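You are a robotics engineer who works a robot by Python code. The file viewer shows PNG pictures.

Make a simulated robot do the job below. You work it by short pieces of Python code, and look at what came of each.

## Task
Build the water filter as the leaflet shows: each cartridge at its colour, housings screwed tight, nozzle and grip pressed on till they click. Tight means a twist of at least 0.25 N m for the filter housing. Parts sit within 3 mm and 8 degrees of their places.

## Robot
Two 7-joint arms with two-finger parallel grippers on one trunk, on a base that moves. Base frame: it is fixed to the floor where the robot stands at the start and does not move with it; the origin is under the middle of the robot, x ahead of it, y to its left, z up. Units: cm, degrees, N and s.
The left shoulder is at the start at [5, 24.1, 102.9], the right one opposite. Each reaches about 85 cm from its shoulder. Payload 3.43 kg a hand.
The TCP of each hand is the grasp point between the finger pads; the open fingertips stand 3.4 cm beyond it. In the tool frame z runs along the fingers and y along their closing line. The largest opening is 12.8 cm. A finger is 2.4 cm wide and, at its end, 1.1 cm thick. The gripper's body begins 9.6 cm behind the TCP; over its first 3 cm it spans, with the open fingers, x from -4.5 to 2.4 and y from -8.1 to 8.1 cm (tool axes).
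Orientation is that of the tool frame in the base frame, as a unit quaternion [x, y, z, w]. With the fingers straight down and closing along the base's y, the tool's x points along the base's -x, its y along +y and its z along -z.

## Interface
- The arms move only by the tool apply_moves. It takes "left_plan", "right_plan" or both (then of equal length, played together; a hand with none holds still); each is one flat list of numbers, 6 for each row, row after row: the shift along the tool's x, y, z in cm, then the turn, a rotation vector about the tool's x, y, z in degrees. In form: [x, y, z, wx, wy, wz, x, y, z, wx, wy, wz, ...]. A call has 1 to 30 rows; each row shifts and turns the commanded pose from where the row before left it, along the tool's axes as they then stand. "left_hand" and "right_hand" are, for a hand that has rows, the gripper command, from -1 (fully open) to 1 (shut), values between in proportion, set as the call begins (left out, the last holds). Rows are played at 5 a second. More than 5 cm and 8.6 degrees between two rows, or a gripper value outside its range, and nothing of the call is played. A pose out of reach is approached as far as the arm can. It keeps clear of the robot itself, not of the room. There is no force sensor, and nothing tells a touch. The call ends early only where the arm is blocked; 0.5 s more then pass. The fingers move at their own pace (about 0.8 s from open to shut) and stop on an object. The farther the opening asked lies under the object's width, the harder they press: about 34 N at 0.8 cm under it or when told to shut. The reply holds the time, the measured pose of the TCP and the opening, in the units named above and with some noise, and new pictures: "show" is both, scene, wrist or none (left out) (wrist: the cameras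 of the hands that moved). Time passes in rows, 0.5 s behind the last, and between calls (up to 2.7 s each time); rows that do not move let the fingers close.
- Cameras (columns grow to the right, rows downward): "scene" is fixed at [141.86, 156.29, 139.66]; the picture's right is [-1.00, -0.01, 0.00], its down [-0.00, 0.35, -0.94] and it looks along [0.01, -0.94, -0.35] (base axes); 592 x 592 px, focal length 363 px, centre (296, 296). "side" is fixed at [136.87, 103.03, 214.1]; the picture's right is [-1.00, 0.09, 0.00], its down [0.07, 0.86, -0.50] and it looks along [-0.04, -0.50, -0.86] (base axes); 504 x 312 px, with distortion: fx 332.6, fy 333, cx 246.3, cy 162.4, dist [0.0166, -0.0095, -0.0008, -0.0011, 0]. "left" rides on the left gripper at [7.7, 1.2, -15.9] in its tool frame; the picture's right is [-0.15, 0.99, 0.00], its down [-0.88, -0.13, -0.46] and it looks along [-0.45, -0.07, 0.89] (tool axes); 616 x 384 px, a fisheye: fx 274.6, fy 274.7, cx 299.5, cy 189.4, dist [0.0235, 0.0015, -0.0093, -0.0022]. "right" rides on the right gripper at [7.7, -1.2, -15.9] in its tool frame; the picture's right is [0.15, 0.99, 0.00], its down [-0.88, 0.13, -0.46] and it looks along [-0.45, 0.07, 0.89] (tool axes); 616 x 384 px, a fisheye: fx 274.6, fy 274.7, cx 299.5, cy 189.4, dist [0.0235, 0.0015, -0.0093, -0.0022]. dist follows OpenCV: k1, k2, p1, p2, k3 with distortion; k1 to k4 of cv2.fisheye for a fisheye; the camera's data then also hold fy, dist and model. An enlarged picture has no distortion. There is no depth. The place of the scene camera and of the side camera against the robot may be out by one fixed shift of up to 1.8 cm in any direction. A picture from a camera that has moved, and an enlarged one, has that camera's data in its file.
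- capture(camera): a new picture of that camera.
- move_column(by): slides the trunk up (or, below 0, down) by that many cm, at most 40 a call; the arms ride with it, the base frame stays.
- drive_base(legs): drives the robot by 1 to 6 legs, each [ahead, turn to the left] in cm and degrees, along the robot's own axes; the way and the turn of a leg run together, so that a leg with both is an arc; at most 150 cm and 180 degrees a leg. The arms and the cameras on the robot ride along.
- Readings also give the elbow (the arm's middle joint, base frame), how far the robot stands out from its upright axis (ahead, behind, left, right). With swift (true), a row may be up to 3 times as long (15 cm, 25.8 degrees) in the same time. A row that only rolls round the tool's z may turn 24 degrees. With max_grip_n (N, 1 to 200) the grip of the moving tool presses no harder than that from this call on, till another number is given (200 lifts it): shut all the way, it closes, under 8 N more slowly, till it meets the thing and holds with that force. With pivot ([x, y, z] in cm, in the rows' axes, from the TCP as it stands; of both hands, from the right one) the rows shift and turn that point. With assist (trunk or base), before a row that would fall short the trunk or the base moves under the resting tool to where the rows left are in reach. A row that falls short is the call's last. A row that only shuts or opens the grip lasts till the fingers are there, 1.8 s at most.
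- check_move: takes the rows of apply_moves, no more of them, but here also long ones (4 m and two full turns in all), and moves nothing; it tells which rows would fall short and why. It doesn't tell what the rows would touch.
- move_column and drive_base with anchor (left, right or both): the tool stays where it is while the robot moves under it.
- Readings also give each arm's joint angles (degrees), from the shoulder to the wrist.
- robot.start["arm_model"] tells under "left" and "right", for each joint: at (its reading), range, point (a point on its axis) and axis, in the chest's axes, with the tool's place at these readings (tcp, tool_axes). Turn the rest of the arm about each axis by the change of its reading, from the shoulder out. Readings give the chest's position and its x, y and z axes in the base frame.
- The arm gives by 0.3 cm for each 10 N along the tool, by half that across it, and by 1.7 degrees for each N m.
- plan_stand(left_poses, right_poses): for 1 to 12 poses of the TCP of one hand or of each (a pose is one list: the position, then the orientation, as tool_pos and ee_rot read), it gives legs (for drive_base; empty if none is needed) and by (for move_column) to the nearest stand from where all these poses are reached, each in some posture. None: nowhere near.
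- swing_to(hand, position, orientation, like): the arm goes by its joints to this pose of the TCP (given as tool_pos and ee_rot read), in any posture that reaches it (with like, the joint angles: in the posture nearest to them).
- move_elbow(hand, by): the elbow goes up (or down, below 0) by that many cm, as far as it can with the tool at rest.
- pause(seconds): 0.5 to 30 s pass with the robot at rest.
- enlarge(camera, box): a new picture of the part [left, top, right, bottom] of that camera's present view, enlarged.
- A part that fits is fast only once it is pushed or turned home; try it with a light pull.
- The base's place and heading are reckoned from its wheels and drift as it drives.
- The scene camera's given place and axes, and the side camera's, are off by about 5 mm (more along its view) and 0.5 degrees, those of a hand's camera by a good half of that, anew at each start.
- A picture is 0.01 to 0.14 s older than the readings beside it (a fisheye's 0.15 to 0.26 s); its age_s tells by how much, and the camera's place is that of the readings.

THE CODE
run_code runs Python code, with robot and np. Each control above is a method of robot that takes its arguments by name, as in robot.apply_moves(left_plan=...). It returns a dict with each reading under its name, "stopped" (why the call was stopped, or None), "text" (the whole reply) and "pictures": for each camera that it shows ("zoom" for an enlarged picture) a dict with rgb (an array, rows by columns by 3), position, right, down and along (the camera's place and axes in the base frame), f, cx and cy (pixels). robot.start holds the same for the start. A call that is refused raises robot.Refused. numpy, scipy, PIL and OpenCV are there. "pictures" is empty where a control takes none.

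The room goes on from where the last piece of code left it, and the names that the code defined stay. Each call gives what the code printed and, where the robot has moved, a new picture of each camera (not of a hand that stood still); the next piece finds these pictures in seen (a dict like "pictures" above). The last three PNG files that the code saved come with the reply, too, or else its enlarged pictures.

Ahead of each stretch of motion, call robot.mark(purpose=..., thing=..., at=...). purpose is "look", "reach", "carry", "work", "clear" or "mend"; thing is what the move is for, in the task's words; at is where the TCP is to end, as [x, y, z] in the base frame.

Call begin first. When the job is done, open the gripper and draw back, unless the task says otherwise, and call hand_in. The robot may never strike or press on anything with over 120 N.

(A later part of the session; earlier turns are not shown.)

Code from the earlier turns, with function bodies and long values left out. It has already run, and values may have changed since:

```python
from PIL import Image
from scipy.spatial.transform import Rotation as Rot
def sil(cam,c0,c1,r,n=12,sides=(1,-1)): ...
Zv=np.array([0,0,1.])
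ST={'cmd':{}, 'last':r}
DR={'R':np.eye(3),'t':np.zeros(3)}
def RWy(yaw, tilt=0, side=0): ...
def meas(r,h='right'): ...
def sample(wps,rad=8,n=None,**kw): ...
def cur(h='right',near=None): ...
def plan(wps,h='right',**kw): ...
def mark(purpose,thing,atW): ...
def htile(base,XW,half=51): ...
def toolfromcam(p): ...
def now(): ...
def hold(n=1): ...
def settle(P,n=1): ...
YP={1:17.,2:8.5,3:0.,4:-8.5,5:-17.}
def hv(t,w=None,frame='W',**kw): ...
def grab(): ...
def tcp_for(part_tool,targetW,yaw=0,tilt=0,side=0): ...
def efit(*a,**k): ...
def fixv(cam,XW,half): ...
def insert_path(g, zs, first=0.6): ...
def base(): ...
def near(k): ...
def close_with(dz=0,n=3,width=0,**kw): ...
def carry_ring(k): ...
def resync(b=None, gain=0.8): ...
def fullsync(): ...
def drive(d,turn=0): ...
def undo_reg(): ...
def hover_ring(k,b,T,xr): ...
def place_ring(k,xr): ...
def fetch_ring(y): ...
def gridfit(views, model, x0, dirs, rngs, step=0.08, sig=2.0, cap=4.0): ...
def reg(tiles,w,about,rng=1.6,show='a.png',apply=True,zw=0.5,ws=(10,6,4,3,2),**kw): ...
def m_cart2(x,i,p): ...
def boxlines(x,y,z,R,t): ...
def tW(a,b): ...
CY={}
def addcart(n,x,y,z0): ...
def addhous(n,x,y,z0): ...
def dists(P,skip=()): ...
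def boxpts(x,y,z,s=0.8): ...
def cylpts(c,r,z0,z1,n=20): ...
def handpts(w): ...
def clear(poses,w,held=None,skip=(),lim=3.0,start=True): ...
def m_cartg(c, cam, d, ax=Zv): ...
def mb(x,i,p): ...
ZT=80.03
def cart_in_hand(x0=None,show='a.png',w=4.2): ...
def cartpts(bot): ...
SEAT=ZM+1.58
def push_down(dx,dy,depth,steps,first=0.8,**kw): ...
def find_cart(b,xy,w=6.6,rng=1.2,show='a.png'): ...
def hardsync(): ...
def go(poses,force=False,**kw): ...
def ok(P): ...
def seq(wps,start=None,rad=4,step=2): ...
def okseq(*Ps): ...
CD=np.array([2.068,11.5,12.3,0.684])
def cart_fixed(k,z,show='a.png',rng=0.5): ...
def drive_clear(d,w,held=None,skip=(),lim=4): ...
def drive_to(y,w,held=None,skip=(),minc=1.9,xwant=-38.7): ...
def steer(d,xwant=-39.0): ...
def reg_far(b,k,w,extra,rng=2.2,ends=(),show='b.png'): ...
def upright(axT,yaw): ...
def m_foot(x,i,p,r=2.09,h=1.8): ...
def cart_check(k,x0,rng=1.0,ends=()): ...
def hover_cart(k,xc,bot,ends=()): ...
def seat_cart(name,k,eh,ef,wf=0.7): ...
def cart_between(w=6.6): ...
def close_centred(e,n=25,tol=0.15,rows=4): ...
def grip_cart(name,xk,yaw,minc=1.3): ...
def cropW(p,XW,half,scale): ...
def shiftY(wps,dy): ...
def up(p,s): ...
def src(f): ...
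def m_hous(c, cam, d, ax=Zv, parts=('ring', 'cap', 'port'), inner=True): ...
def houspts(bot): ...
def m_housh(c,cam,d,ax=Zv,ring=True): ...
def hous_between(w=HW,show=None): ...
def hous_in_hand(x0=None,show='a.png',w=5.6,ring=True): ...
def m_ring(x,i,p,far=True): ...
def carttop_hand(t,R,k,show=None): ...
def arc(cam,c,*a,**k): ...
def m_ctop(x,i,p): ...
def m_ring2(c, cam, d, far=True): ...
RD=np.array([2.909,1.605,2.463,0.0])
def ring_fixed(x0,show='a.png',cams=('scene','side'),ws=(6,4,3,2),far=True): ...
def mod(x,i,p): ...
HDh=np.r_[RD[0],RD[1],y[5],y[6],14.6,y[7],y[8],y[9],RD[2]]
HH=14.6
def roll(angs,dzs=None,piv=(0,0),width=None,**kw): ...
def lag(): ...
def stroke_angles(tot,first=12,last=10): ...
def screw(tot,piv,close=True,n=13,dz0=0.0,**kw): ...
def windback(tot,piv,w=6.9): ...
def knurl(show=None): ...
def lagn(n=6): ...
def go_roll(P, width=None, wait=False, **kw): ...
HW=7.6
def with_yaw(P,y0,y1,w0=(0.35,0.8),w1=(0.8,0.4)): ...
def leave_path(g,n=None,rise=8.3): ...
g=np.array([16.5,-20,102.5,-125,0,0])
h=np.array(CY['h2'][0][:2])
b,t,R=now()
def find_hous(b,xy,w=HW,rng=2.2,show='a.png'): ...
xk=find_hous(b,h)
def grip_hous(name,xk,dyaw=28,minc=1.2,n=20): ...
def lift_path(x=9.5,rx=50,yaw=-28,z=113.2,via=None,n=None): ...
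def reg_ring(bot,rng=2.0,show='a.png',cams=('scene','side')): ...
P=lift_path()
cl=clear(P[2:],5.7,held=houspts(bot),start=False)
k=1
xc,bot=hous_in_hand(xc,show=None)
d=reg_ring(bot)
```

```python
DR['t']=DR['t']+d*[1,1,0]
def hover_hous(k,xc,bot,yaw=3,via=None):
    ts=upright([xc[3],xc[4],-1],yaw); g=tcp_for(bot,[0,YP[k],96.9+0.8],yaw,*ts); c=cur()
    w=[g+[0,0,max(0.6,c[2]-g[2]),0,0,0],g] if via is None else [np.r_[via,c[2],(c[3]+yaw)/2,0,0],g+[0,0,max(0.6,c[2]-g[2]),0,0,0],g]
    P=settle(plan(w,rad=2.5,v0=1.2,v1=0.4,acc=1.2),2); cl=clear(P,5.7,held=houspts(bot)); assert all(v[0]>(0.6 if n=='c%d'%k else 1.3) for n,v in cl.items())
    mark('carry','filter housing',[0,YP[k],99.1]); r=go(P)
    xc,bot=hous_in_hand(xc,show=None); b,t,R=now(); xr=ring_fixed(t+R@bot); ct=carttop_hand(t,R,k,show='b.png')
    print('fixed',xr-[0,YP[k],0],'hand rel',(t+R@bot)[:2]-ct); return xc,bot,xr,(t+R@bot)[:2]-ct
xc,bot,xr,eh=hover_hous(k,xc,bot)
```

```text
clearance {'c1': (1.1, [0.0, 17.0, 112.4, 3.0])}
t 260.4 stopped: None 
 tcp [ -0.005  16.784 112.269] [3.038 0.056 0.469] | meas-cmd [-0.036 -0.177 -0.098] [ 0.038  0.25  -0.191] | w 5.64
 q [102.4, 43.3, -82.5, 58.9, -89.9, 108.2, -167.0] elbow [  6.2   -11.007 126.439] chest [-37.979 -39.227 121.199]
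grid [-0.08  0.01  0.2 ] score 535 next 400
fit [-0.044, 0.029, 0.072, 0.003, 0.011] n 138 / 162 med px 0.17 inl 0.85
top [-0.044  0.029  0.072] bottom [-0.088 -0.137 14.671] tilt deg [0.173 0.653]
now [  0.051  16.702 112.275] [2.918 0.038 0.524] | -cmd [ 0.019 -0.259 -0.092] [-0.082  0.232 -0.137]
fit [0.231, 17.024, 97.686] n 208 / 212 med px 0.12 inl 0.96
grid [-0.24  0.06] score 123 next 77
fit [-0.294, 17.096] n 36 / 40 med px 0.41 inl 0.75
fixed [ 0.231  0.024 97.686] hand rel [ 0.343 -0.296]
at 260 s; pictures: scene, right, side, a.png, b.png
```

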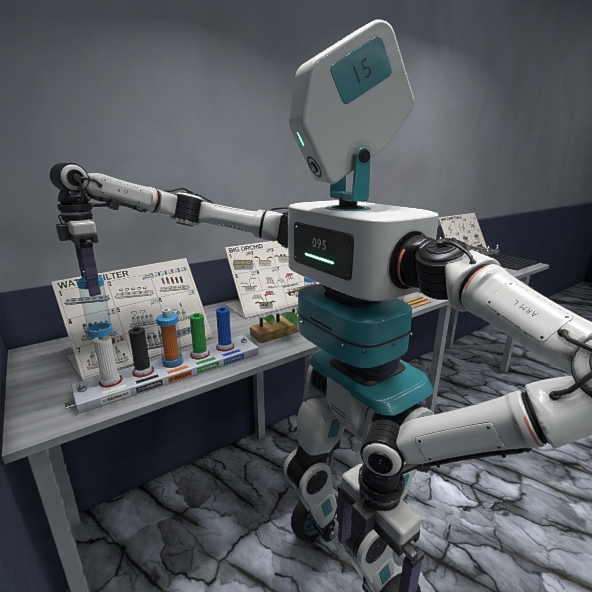

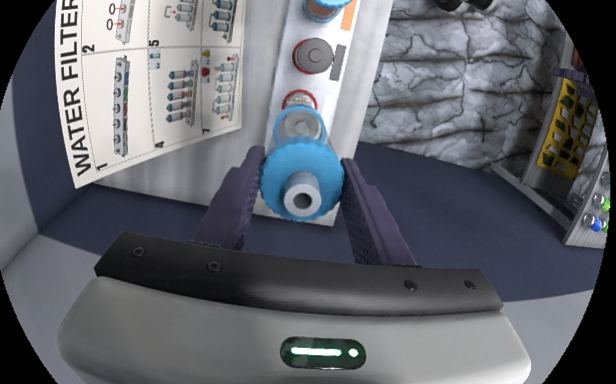

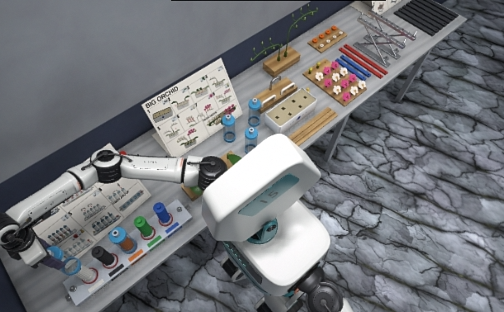

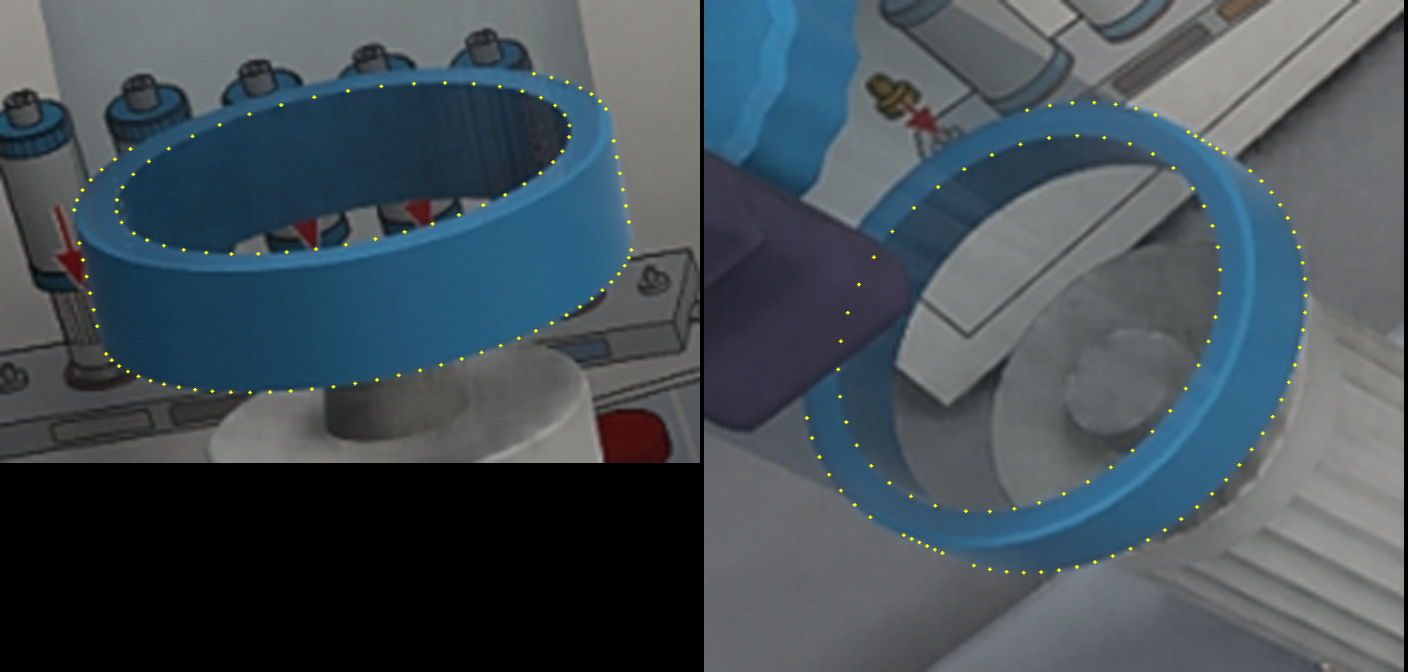

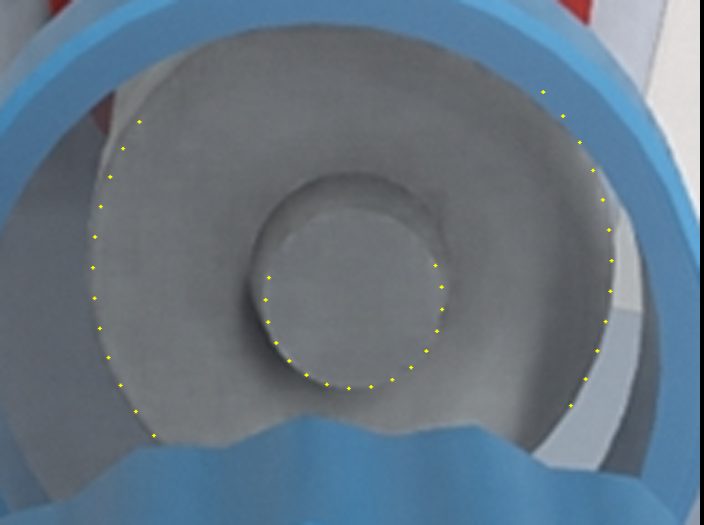

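```python
def m_ctop(x,i,p):
    c=np.array(x[:3]); cam=p['position']; L=[arc(cam,c-Zv*1.25,CD[0]+0.02,'near',20,span=70)]
    if i==0: L+=[sil(cam,c-Zv*1.15,c-Zv*0.2,CD[0]+0.02,6),arc(cam,c,CD[3]+0.03,'near',10,span=70)]
    else: L+=[arc(cam,c-Zv*0.05,CD[0]+0.01,(130,250),14),arc(cam,c+Zv*0.8,CD[3],'far',10,span=80)]
    return L
def ctop_fixed(k,show='c.png'):
    return efit([fixv(cn,[0,YP[k],96],40) for cn in ('scene','side')],m_ctop,[0,YP[k],96.08],ws=(5,3,2),thr=1.0,show=show,prior=lambda x:np.array([(x[2]-96.08)*10]))-[0,YP[k],0]
print(ctop_fixed(2,show='a.png'),ctop_fixed(4,show=None),ctop_fixed(5,show=None),ctop_fixed(1))
```

```text
fit [0.056, 8.465, 96.13] n 79 / 86 med px 0.19 inl 0.86
fit [0.005, -8.547, 96.137] n 86 / 86 med px 0.21 inl 0.79
fit [0.064, -16.989, 96.144] n 85 / 86 med px 0.17 inl 0.84
fit [-0.068, 17.007, 96.127] n 79 / 86 med px 0.37 inl 0.85
[ 0.056 -0.035 96.13 ] [ 0.005 -0.047 96.137] [ 0.064  0.011 96.144] [-0.068  0.007 96.127]
at 260 s; pictures: a.png, c.png
```

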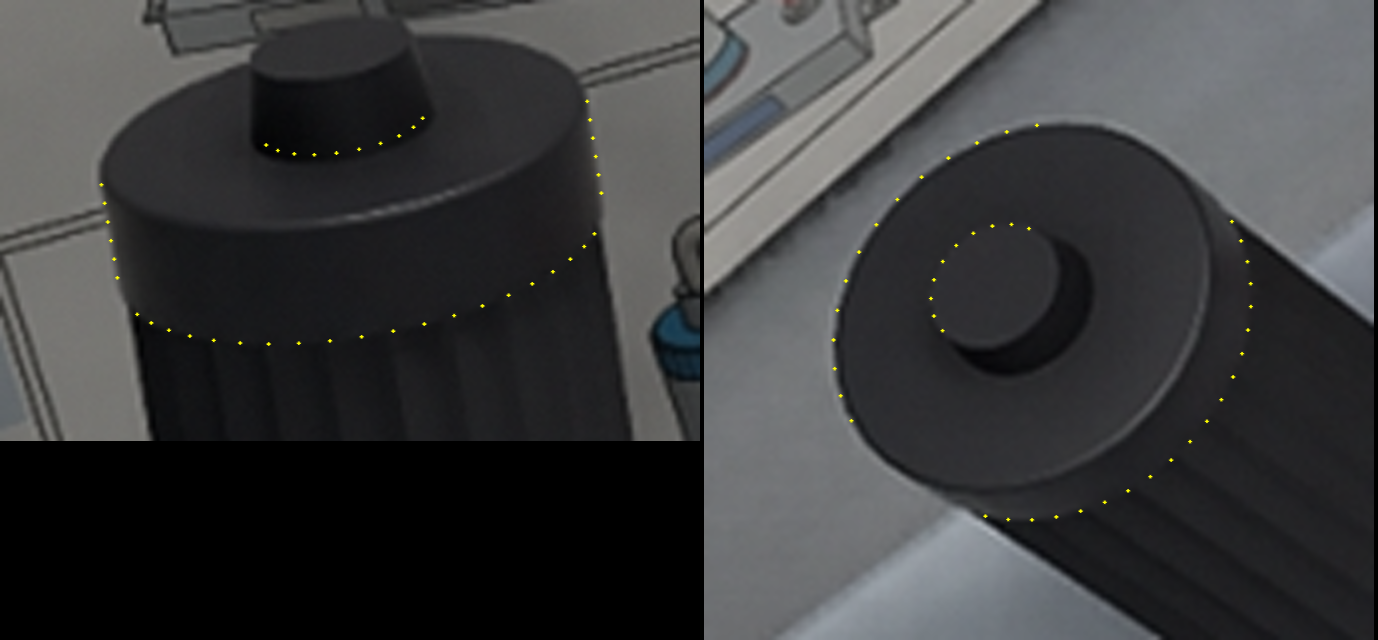

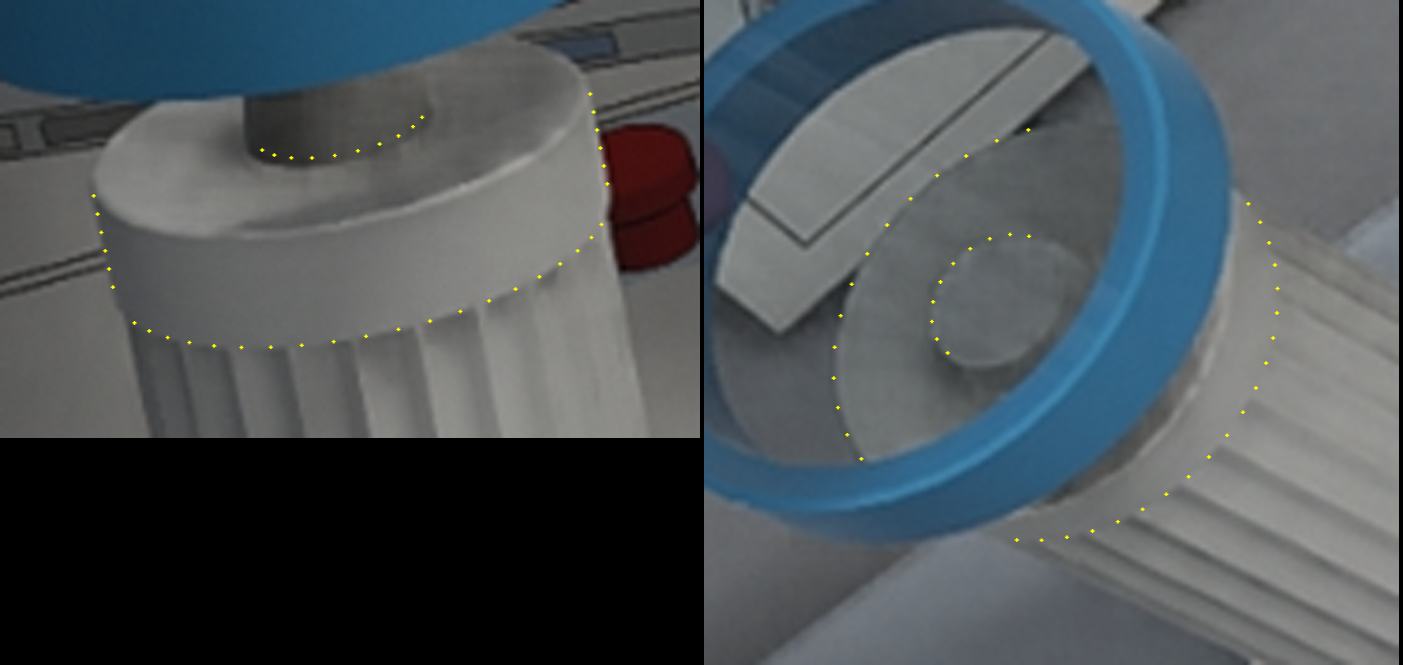

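```python
def slide_hous(k,xr,e):
    depth=xr[2]-(SEAT+0.45); g=cur()+[-e[0],-e[1],-depth,0,0,0]
    zs=np.array([0.5,1.3,2.5,4.4,6.8,9.1,10.9,depth-0.65,depth,depth]); P=insert_path(g,depth-zs,first=0.9)
    mark('carry','filter housing',g); r=go(P)
    x=ring_fixed([0,YP[k],SEAT+0.55]); print('rim - boss top',x-[0,YP[k],SEAT]); return x
xr=slide_hous(k,xr,[0.27,0.02]); xc,bot=hous_in_hand(xc,show='b.png')
```

```text
t 262.5 stopped: None 
 tcp [-0.27  16.803 99.799] [ 3.038 -0.052  0.51 ] | meas-cmd [-0.032 -0.137  0.088] [ 0.038  0.143 -0.151] | w 5.64
 q [89.2, 47.7, -84.2, 67.1, -92.1, 94.5, -164.0] elbow [  7.562 -12.284 120.769] chest [-37.964 -39.226 121.199]
fit [0.035, 17.023, 85.18] n 196 / 212 med px 0.32 inl 0.87
rim - boss top [0.035 0.023 0.6  ]
grid [-0.01  0.01  0.06] score 564 next 395
fit [-0.044, 0.028, 0.071, 0.003, 0.011] n 137 / 162 med px 0.18 inl 0.86
top [-0.044  0.028  0.071] bottom [-0.087 -0.138 14.67 ] tilt deg [0.166 0.651]
at 263 s; pictures: scene, right, side, a.png, b.png
```

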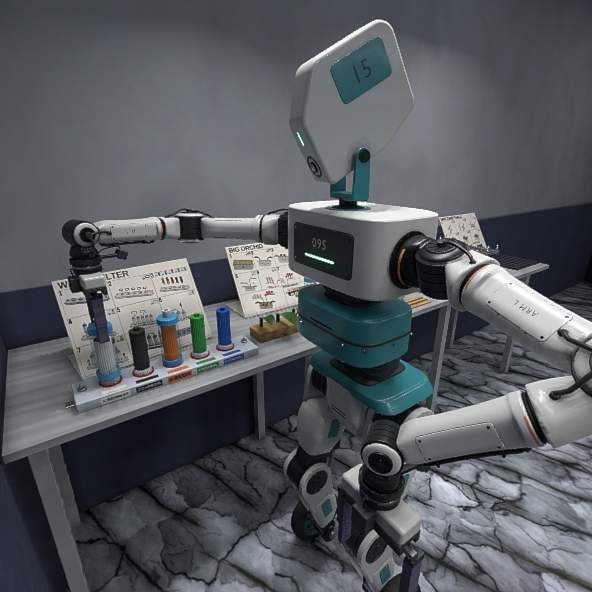

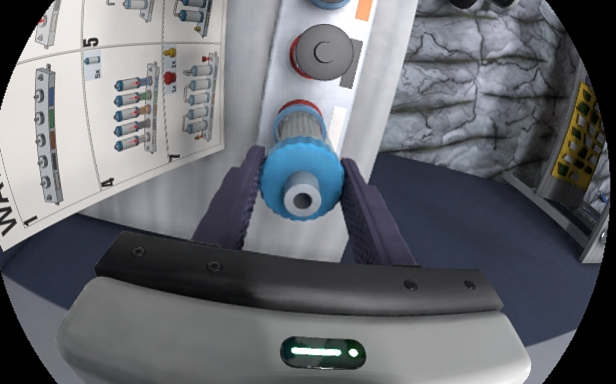

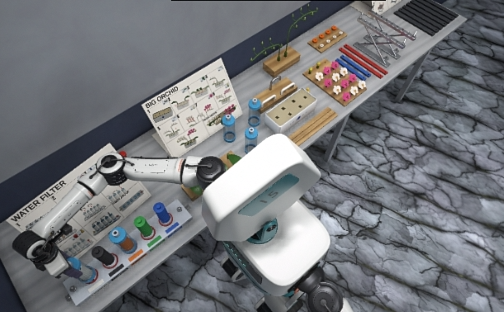

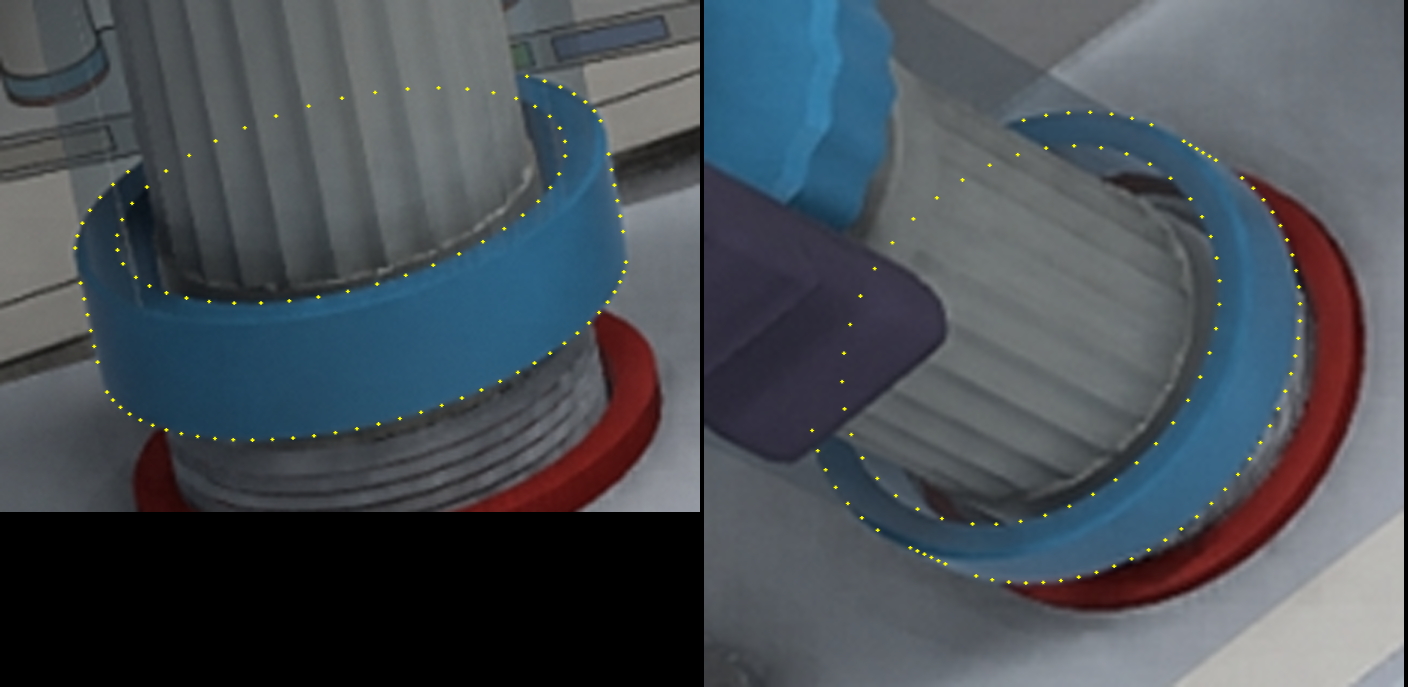

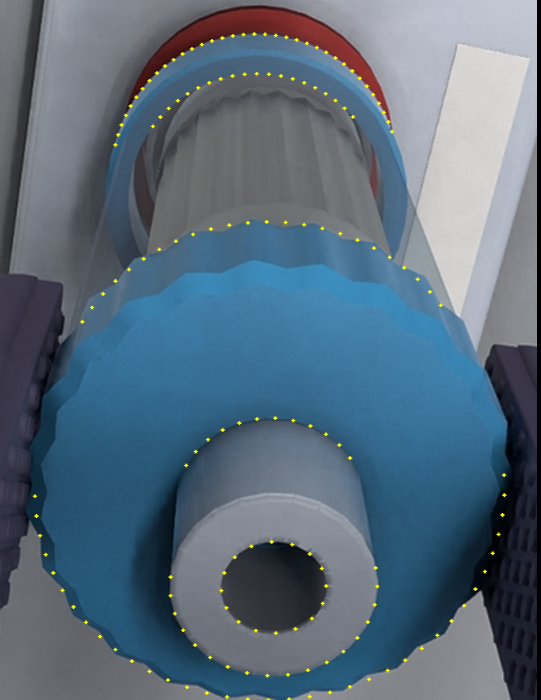

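```python
def start_thread(k,xr,xc):
    e=xr-[0,YP[k],84.217]; dep=e[2]+0.22; c=cur(); g=c+[-e[0]*0.8,-e[1]*0.8,-dep,0,0,0]
    P=insert_path(g,dep*(1-np.array([0.15,0.45,0.72,0.9,1.0])),first=0.9); P[-2,4:]*=0.5; P[-1,4:]=0
    mark('work','filter housing',g); r=go(P,max_grip_n=14,width=0)
    x=ring_fixed([0,YP[k],84.22],show=None); print('rim',x-[0,YP[k],0]); assert x[2]<84.3
    tot=min(330,166-r['right_joint angles'][6]); PV=np.array(xc[:2])
    r=screw(tot,PV,close=False); x=ring_fixed([0,YP[k],84.0]); print('rim',x-[0,YP[k],0],'turned',tot); return x,tot
x,tot=start_thread(k,xr,xc); xc,bot=hous_in_hand(xc,show='b.png')
```

```text
t 263.7 stopped: None 
 tcp [-0.334 16.675 98.799] [ 2.931 -0.     0.   ] | meas-cmd [-0.067 -0.247  0.272] [-0.069  0.     0.   ] | w 5.65
 q [88.3, 47.6, -84.4, 67.3, -92.6, 93.5, -163.6] elbow [  8.033 -12.173 121.019] chest [-37.952 -39.274 121.209]
fit [0.028, 17.009, 84.204] n 196 / 212 med px 0.16 inl 0.95
rim [ 0.028  0.009 84.204]
t 267.1 stopped: None 
 tcp [-0.096 16.652 98.649] [-326.362    0.16     0.025] | meas-cmd [ 0.153 -0.291  0.351] [0.238 0.16  0.025] | w 5.61
 q [86.3, 47.5, -81.0, 67.3, -94.6, 94.7, 165.5] elbow [  8.007 -12.191 119.819] chest [-37.988 -39.335 120.969]
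  turn left [0.0, -330.0]
fit [0.031, 17.011, 83.974] n 197 / 212 med px 0.15 inl 0.91
rim [ 0.031  0.011 83.974] turned 329.6
grid [-0.01  0.01  0.06] score 515 next 395
fit [-0.037, 0.019, 0.037, 0.0, 0.003] n 135 / 162 med px 0.18 inl 0.84
top [-0.037  0.019  0.037] bottom [-0.039 -0.028 14.637] tilt deg [0.008 0.183]
at 267 s; pictures: scene, right, side, a.png, b.png
```

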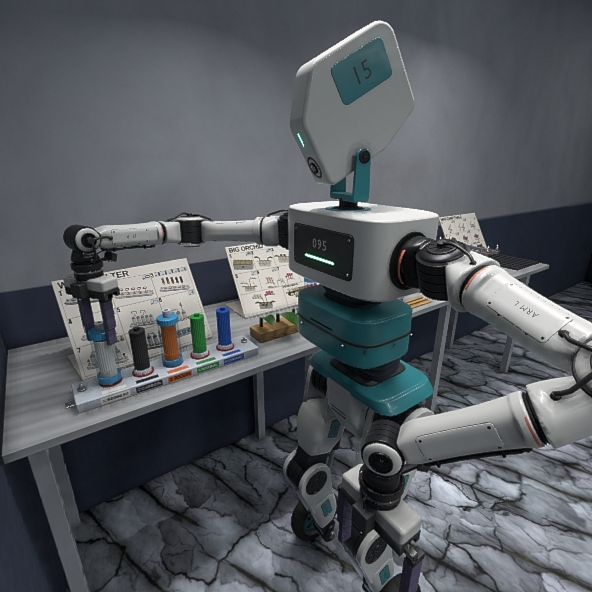

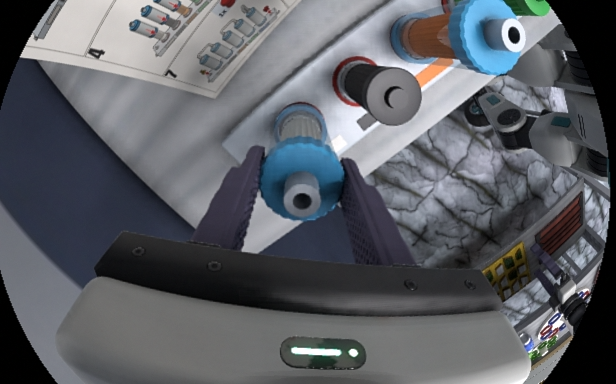

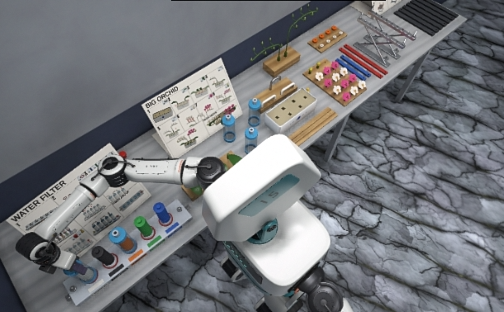

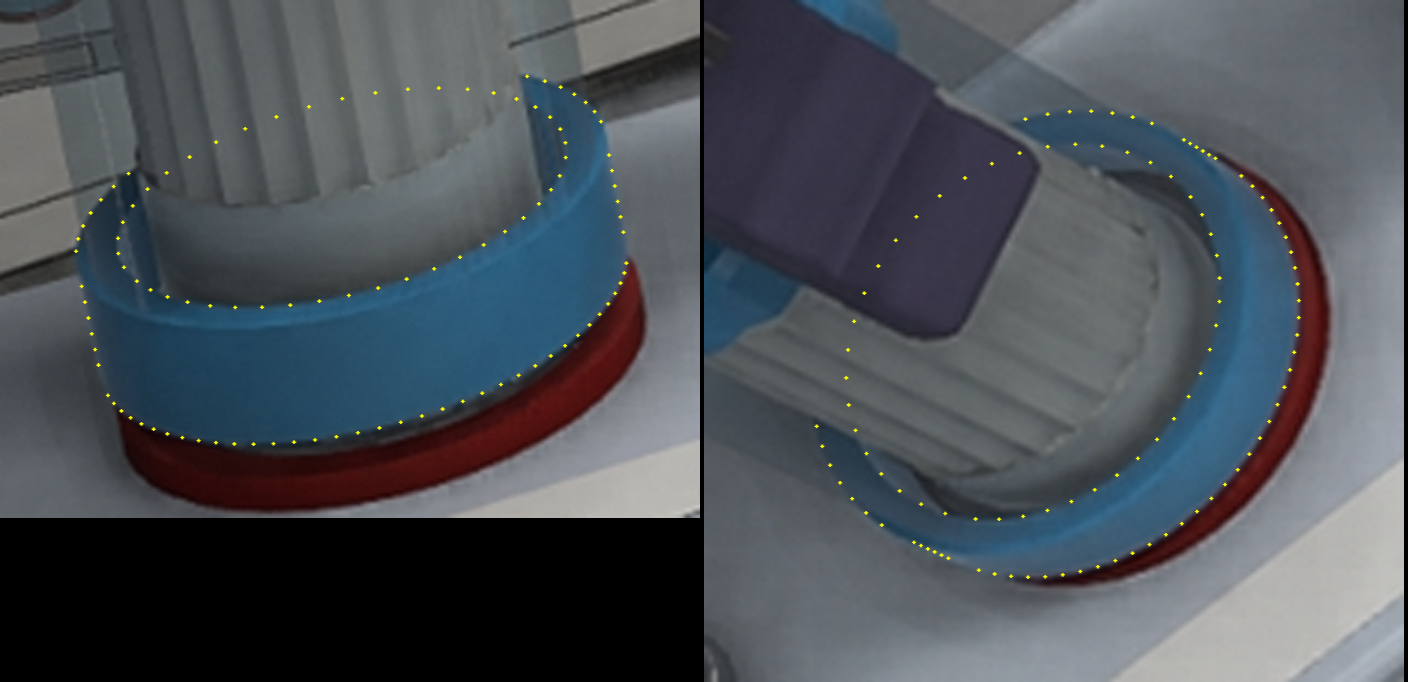

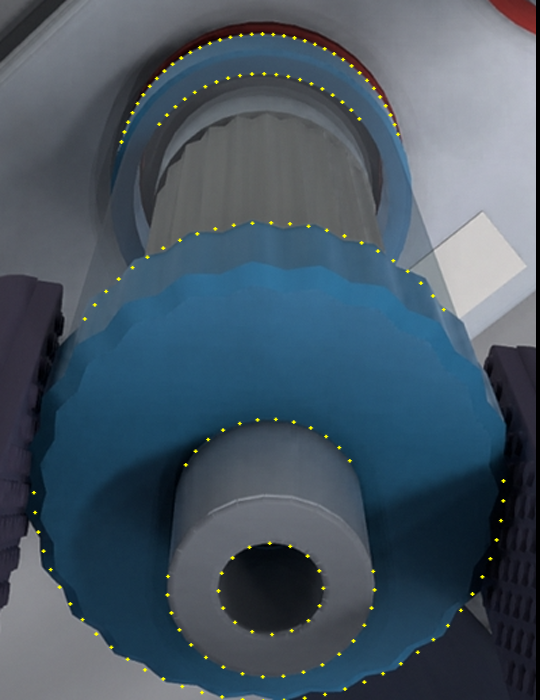

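```python
def wind_stroke(k,back,fwd,up=0.0,n=14,w=6.95,final=False):
    A_=np.r_[0,-stroke_angles(back)]; dz=np.r_[0,np.full(len(A_)-1,-up/(len(A_)-1))]
    r=roll(A_,dz,piv=ST['pv'],width=w); e=hous_between(w); assert np.abs(e[:2]).max()<0.5
    if fwd is None: fwd=min(back+4,166-r['right_joint angles'][6])
    if final: A_=np.r_[stroke_angles(fwd-6,first=8.4,last=10),4,2,0]
    else: A_=stroke_angles(fwd,first=8.4)
    dz=A_*0.25/360
    if np.hypot(*e[:2])>0.17:
        c=cur(); c[:3]+=RWy(*c[3:])@np.array([e[0],e[1],0]); print('centre by',e[:2]); go(np.array([c]*2),width=0,max_grip_n=n,force=True); ST['pv']=np.zeros(2)
        r=roll(A_,dz,piv=ST['pv'])
    else:
        ST['pv']=np.array(e[:2]); r=roll(np.r_[0,A_],np.r_[0,dz],piv=ST['pv'],width=0,max_grip_n=n)
    x=ring_fixed([0,YP[k],ST['zr']-fwd/360*0.24]); print('rim',x-[0,YP[k],0],'turned',fwd,'down %.3f'%(ST['zr']-x[2])); ST['zr']=x[2]; ST['tot']+=fwd; return x
ST['pv']=np.array(xc[:2]); ST['zr']=x[2]; ST['tot']=tot
mark('work','filter housing',cur()[:3]-[0,0,0.3])
x=wind_stroke(k,329,None,up=0.25); assert 83.70<x[2]<83.80
x=wind_stroke(k,329,None); print(ST['tot']); lag()
```

```text
t 271.3 stopped: None 
 tcp [-0.283 16.788 98.589] [2.931 0.188 0.174] | meas-cmd [-0.018 -0.14   0.041] [0.531 0.188 0.174] | w 6.92
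 q [87.6, 47.9, -84.2, 67.9, -92.9, 92.9, -163.3] elbow [  8.124 -12.348 120.839] chest [-38.022 -39.346 121.299]
  turn left [330.0, 0.0]
grid [-0.06 -0.06 -0.1 ] score 561 next 431
fit [-0.053, -0.027, -0.041] n 131 / 162 med px 0.49 inl 0.65
t 275.9 stopped: None 
 tcp [-0.226 16.794 98.399] [-326.935   -0.186    0.134] | meas-cmd [ 0.007 -0.129  0.079] [-0.035 -0.186  0.134] | w 5.62
 q [84.9, 47.2, -79.9, 67.1, -95.6, 94.7, 166.0] elbow [  7.535 -11.981 119.669] chest [-38.009 -39.394 121.299]
  turn left [0.0, -330.0]
fit [0.033, 17.012, 83.743] n 200 / 212 med px 0.16 inl 0.93
rim [ 0.033  0.012 83.743] turned 329.3 down 0.231
t 279.9 stopped: None 
 tcp [-0.373 16.77  98.279] [2.568 0.188 0.174] | meas-cmd [-0.108 -0.158 -0.041] [0.468 0.188 0.174] | w 7.03
 q [88.7, 47.8, -86.2, 67.8, -91.8, 92.1, -163.0] elbow [  7.751 -12.319 120.699] chest [-38.024 -39.332 121.139]
  turn left [330.0, -10.0]
grid [ 0.02 -0.06 -0.18] score 550 next 450
fit [0.028, -0.078, -0.158] n 134 / 162 med px 0.71 inl 0.64
t 284.4 stopped: None 
 tcp [-0.304 16.728 98.019] [-326.935    0.16     0.026] | meas-cmd [-0.038 -0.156 -0.072] [-0.035  0.16   0.026] | w 5.63
 q [85.1, 47.5, -80.9, 67.5, -95.2, 93.7, 166.1] elbow [  7.919 -11.916 120.019] chest [-37.981 -39.327 121.429]
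  turn left [0.0, -330.0]
fit [0.016, 17.017, 83.529] n 200 / 212 med px 0.24 inl 0.87
rim [ 0.016  0.017 83.529] turned 329.0 down 0.215
987.9000000000001
  rot err (tool axes) reading [-0.026 -0.16   0.035] camera [-0.017 -0.145  0.035]
at 284 s; pictures: scene, right, side, a.png
```

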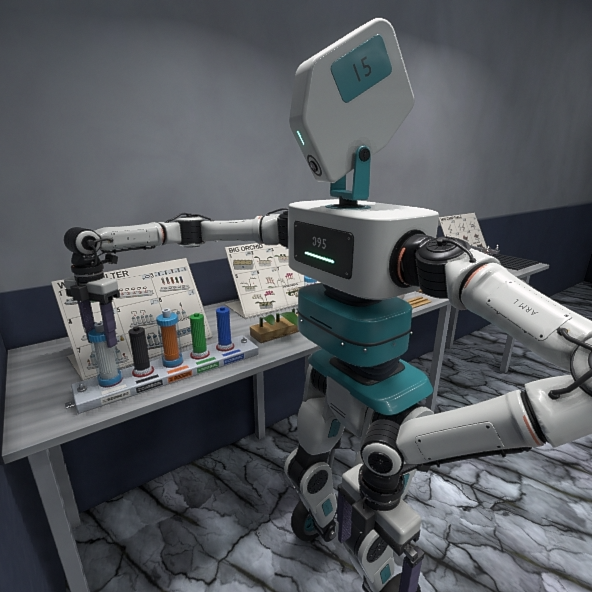

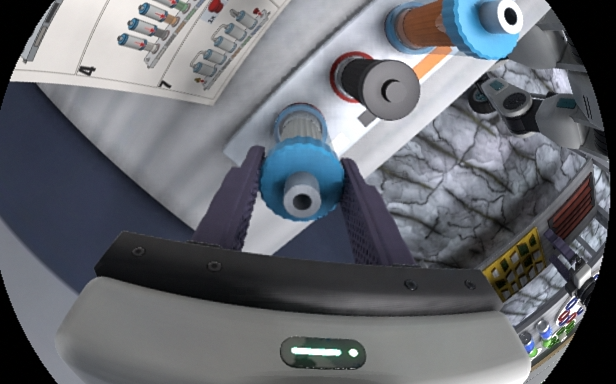

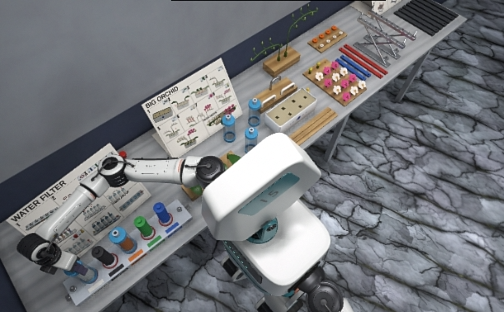

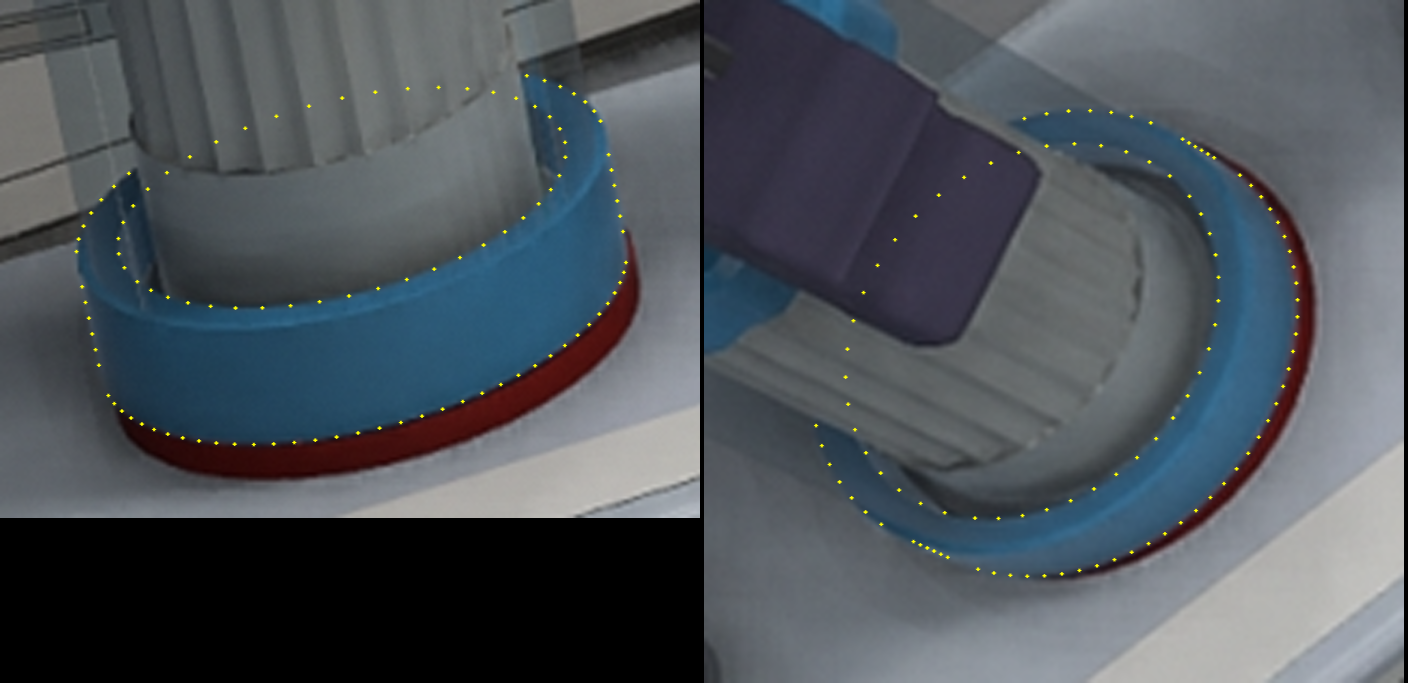

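```python
def lagn():
    Rm=ST['cmd']['right'][1]; ec=np.degrees(Rot.from_matrix(Rm.T@toolfromcam(grab())[1]).as_rotvec())[2]; er=np.degrees(Rot.from_matrix(Rm.T@meas(ST['last'])[1]).as_rotvec())[2]
    print('  twist lag: camera %.2f reading %.2f -> %.2f N m'%(ec,er,-(ec+er)/2/1.7)); return -(ec+er)/2/1.7
mark('work','filter housing',cur()[:3]-[0,0,0.07])
x=wind_stroke(k,225,1095-ST['tot'],n=18,final=True,up=0.1); tq=lagn()
```

```text
t 287.4 stopped: None 
 tcp [-0.194 16.883 98.079] [-101.473    0.098    0.06 ] | meas-cmd [-0.051 -0.09  -0.112] [0.427 0.098 0.06 ] | w 7.0
 q [87.4, 47.6, -84.4, 67.4, -93.2, 92.7, -59.1] elbow [  7.727 -12.108 120.119] chest [-37.783 -39.319 121.189]
  turn left [230.0, -110.0]
grid [-0.06 -0.06 -0.1 ] score 538 next 433
fit [-0.058, -0.047, -0.028] n 135 / 162 med px 0.64 inl 0.67
t 290.3 stopped: None 
 tcp [-0.231 16.9   98.099] [-208.217   -0.       0.   ] | meas-cmd [-0.205 -0.042 -0.018] [0.783 0.    0.   ] | w 5.65
 q [86.4, 47.4, -83.1, 67.0, -93.8, 93.0, 47.1] elbow [  7.789 -12.094 119.969] chest [-37.975 -39.319 121.369]
  turn left [120.0, -220.0]
fit [0.01, 17.018, 83.463] n 200 / 212 med px 0.24 inl 0.89
rim [ 0.01   0.018 83.463] turned 107.09999999999991 down 0.065
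  twist lag: camera -0.87 reading -0.78 -> 0.49 N m
at 290 s; pictures: scene, right, side, a.png
```

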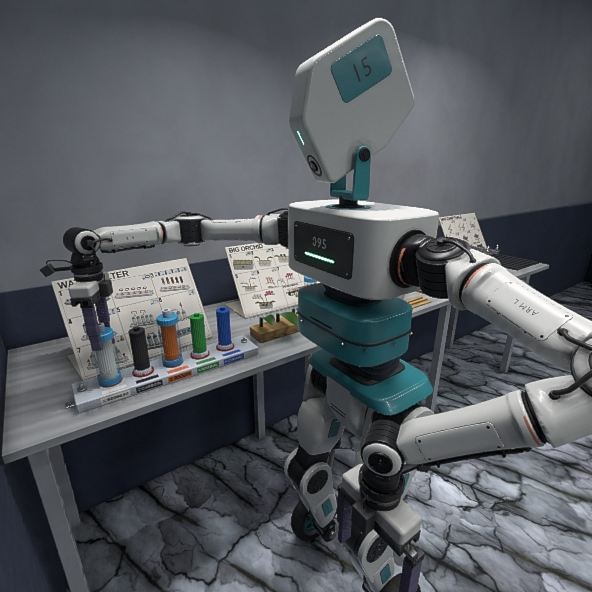

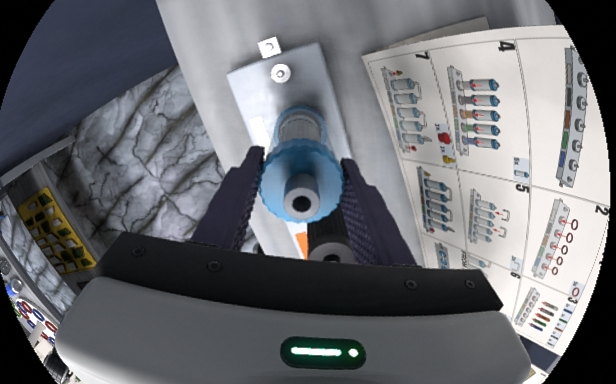

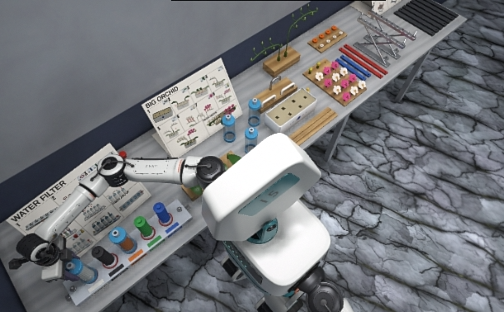

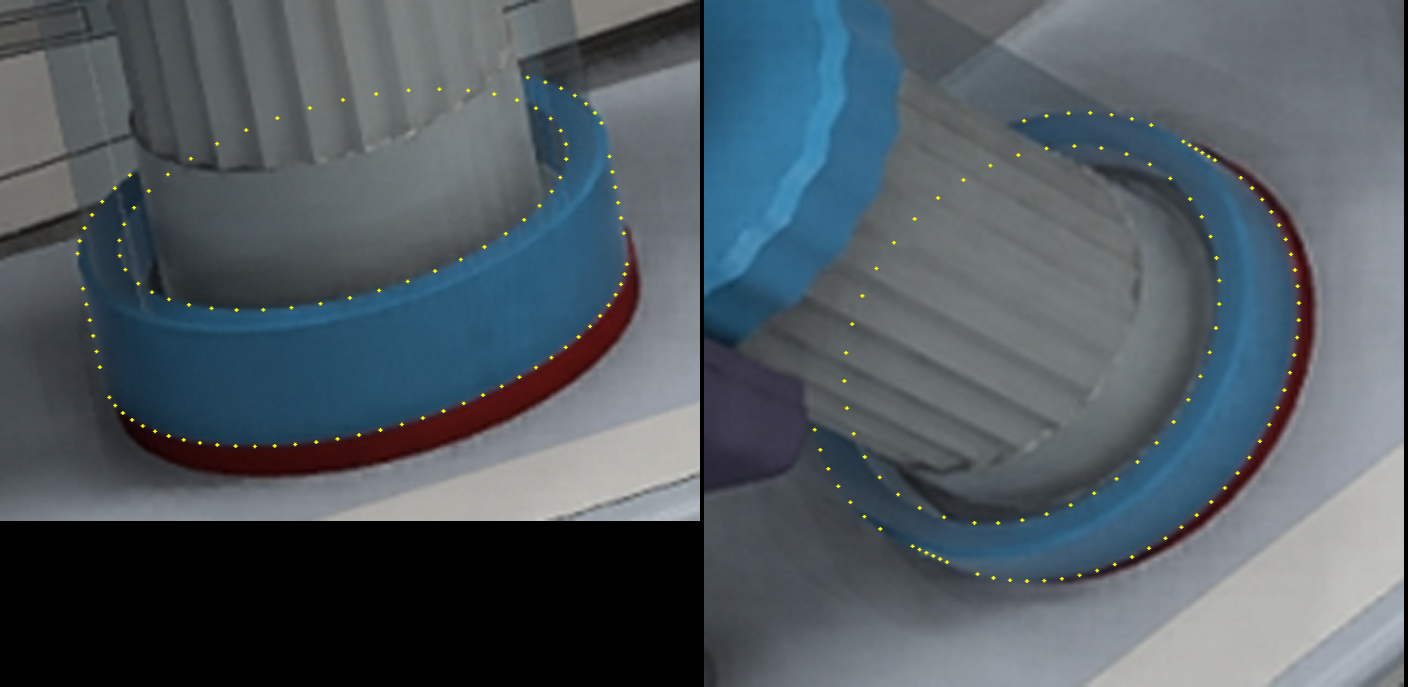

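```python
xc,bot=hous_in_hand(xc,show=None); ST['xc']=xc; k0=knurl(); T0=ST['tile']['rgb'].copy()
r=roll([3,3,2,0],piv=xc[:2]); tq=lagn()
xc,bot=hous_in_hand(xc,show=None); ST['xc']=xc; k1=knurl(); print('slip',(k0-k1)%15)
Image.fromarray(np.hstack([T0,ST['tile']['rgb']])).save('a.png')
```

```text
grid [-0.15  0.01 -0.08] score 460 next 379
fit [-0.172, 0.018, -0.044, -0.001, 0.002] n 135 / 162 med px 0.27 inl 0.85
top [-0.172  0.018 -0.044] bottom [-0.161 -0.013 14.556] tilt deg [-0.043  0.119]
  knurl phase 2.46 amp 0.59
t 291.4 stopped: None 
 tcp [-0.303 16.714 98.009] [-215.679    0.115   -0.003] | meas-cmd [-0.298 -0.217 -0.108] [ 1.321  0.115 -0.003] | w 5.55
 q [86.2, 47.6, -82.9, 67.3, -93.9, 93.1, 54.8] elbow [  7.608 -12.193 120.079] chest [-37.991 -39.307 121.369]
  turn left [110.0, -220.0]
  twist lag: camera -1.43 reading -1.32 -> 0.81 N m
grid [ 0.13  0.01 -0.01] score 462 next 375
fit [-0.053, 0.007, -0.049, 0.0, 0.001] n 135 / 162 med px 0.27 inl 0.84
top [-0.053  0.007 -0.049] bottom [-0.054 -0.009 14.551] tilt deg [0.004 0.063]
  knurl phase 2.00 amp 1.12
slip 0.4619971093851558
at 291 s; pictures: scene, right, side, a.png
```

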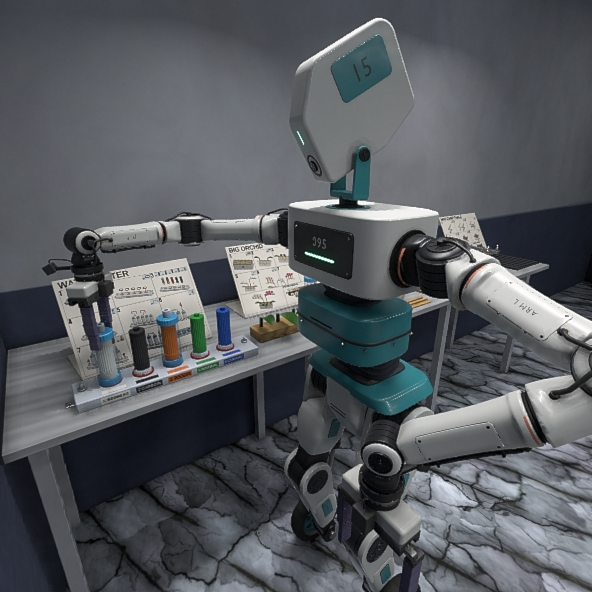

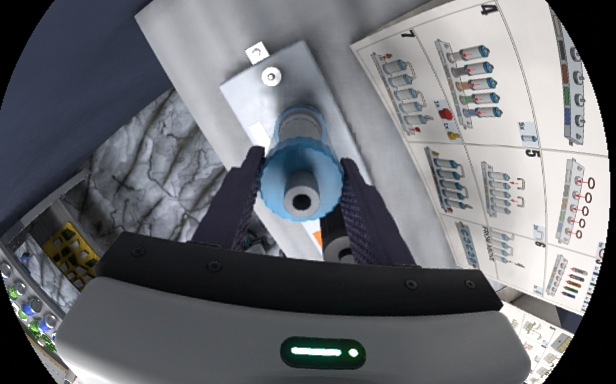

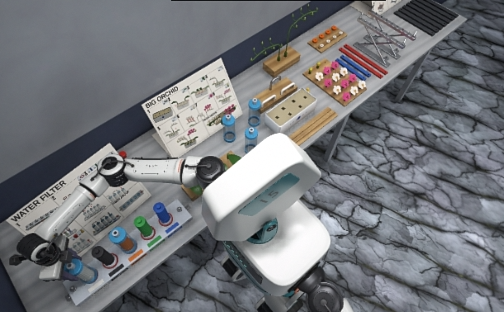

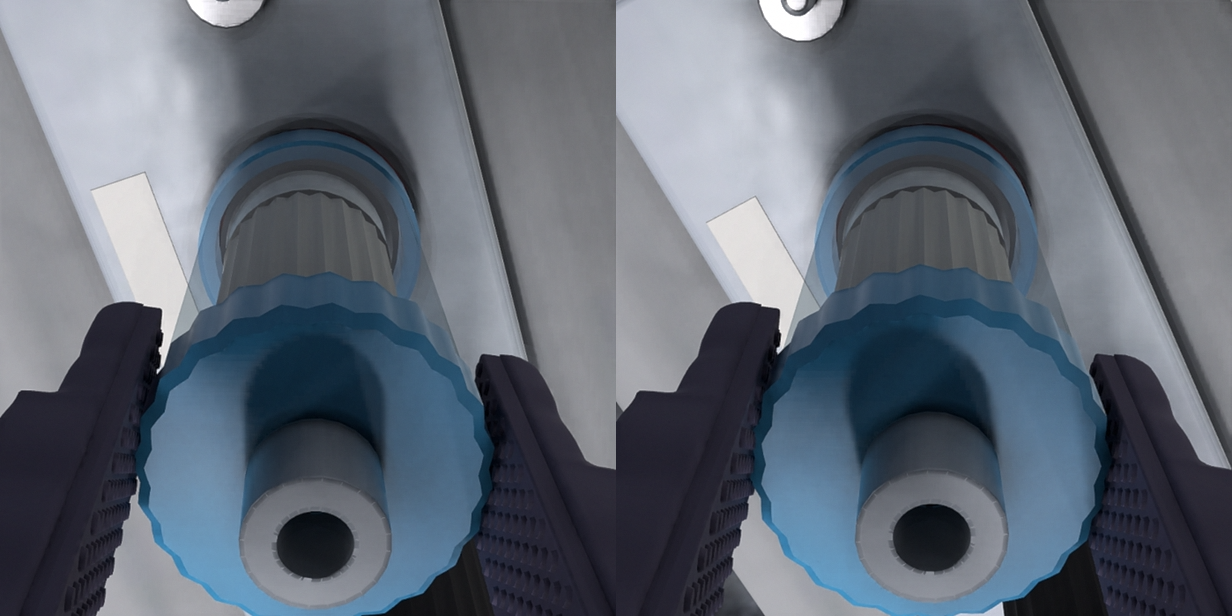

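```python
def to_next_housing(k,name,rx=34.7,dy=-0.4,z=102.5):
    addhous('H%d'%k,0,YP[k],83.48); CY.pop('c%d'%k,None)
    h=np.array(CY[name][0][:2]); c=cur(); g=np.array([h[0],base()[0][1]+rx,z,c[3]+95,0,0]); P=leave_path(g,n=13)
    cl=clear(P,7.4,skip=('H%d'%k,)); assert all(v[0]>0.55 for v in cl.values()); cl=clear(P[3:],HW,start=False); assert all(v[0]>1.4 for v in cl.values())
    mark('clear','filter housing',g); r=go(np.vstack([hold(1),P]),width=HW)
    mark('reach','filter housing',[h[0],h[1],94.6]); r=drive_to(h[1]+dy,HW)
    b,t,R=now(); return find_hous(b,h+[0,dy])
xk=to_next_housing(1,'h3',dy=-0.8)
```

```text
clearance {}
clearance {'H1': (2.5, [2.2, 14.0, 105.8, -186.4])}
t 295.1 stopped: None 
 tcp [ 15.707  -4.772 102.509] [-121.811    0.181    0.314] | meas-cmd [-0.095 -0.165  0.009] [0.189 0.181 0.314] | w 7.6
 q [86.4, 93.6, -78.1, 100.7, -88.6, 98.0, -51.3] elbow [ 16.956 -34.676 121.969] chest [-37.975 -39.319 121.369]
clearance {'filter leaflet': (3.1, [15.8, -4.6, 102.5, -122.0]), 'h3': (2.5, [15.8, -60.4, 102.5, -122.0])}
moved 59.43620529609876 heading 38.26341855253375 -> 37.89206856844491
t 298.5 stopped: None 
 tcp [ 14.874 -64.571 102.489] [-122.22     0.009    0.162] | meas-cmd [ 0.073 -0.192 -0.011] [0.152 0.009 0.162] | w 7.6
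 q [86.3, 93.6, -78.1, 100.4, -88.3, 97.8, -51.5] elbow [ 15.896 -94.23  121.929] chest [-39.199 -98.743 121.349]
(array([-39.199, -98.743]), np.float64(-0.6513085528228146))
now [ 14.947 -64.612 102.392] [-122.325   -0.229    0.158] | -cmd [ 0.037 -0.02  -0.049] [-0.033 -0.141  0.03 ]
grid [-0.31 -0.31] score 603 next 291
fit [15.571, -65.007, 79.869] n 139 / 162 med px 0.49 inl 0.67
at 299 s; pictures: scene, right, left, side, a.png
```

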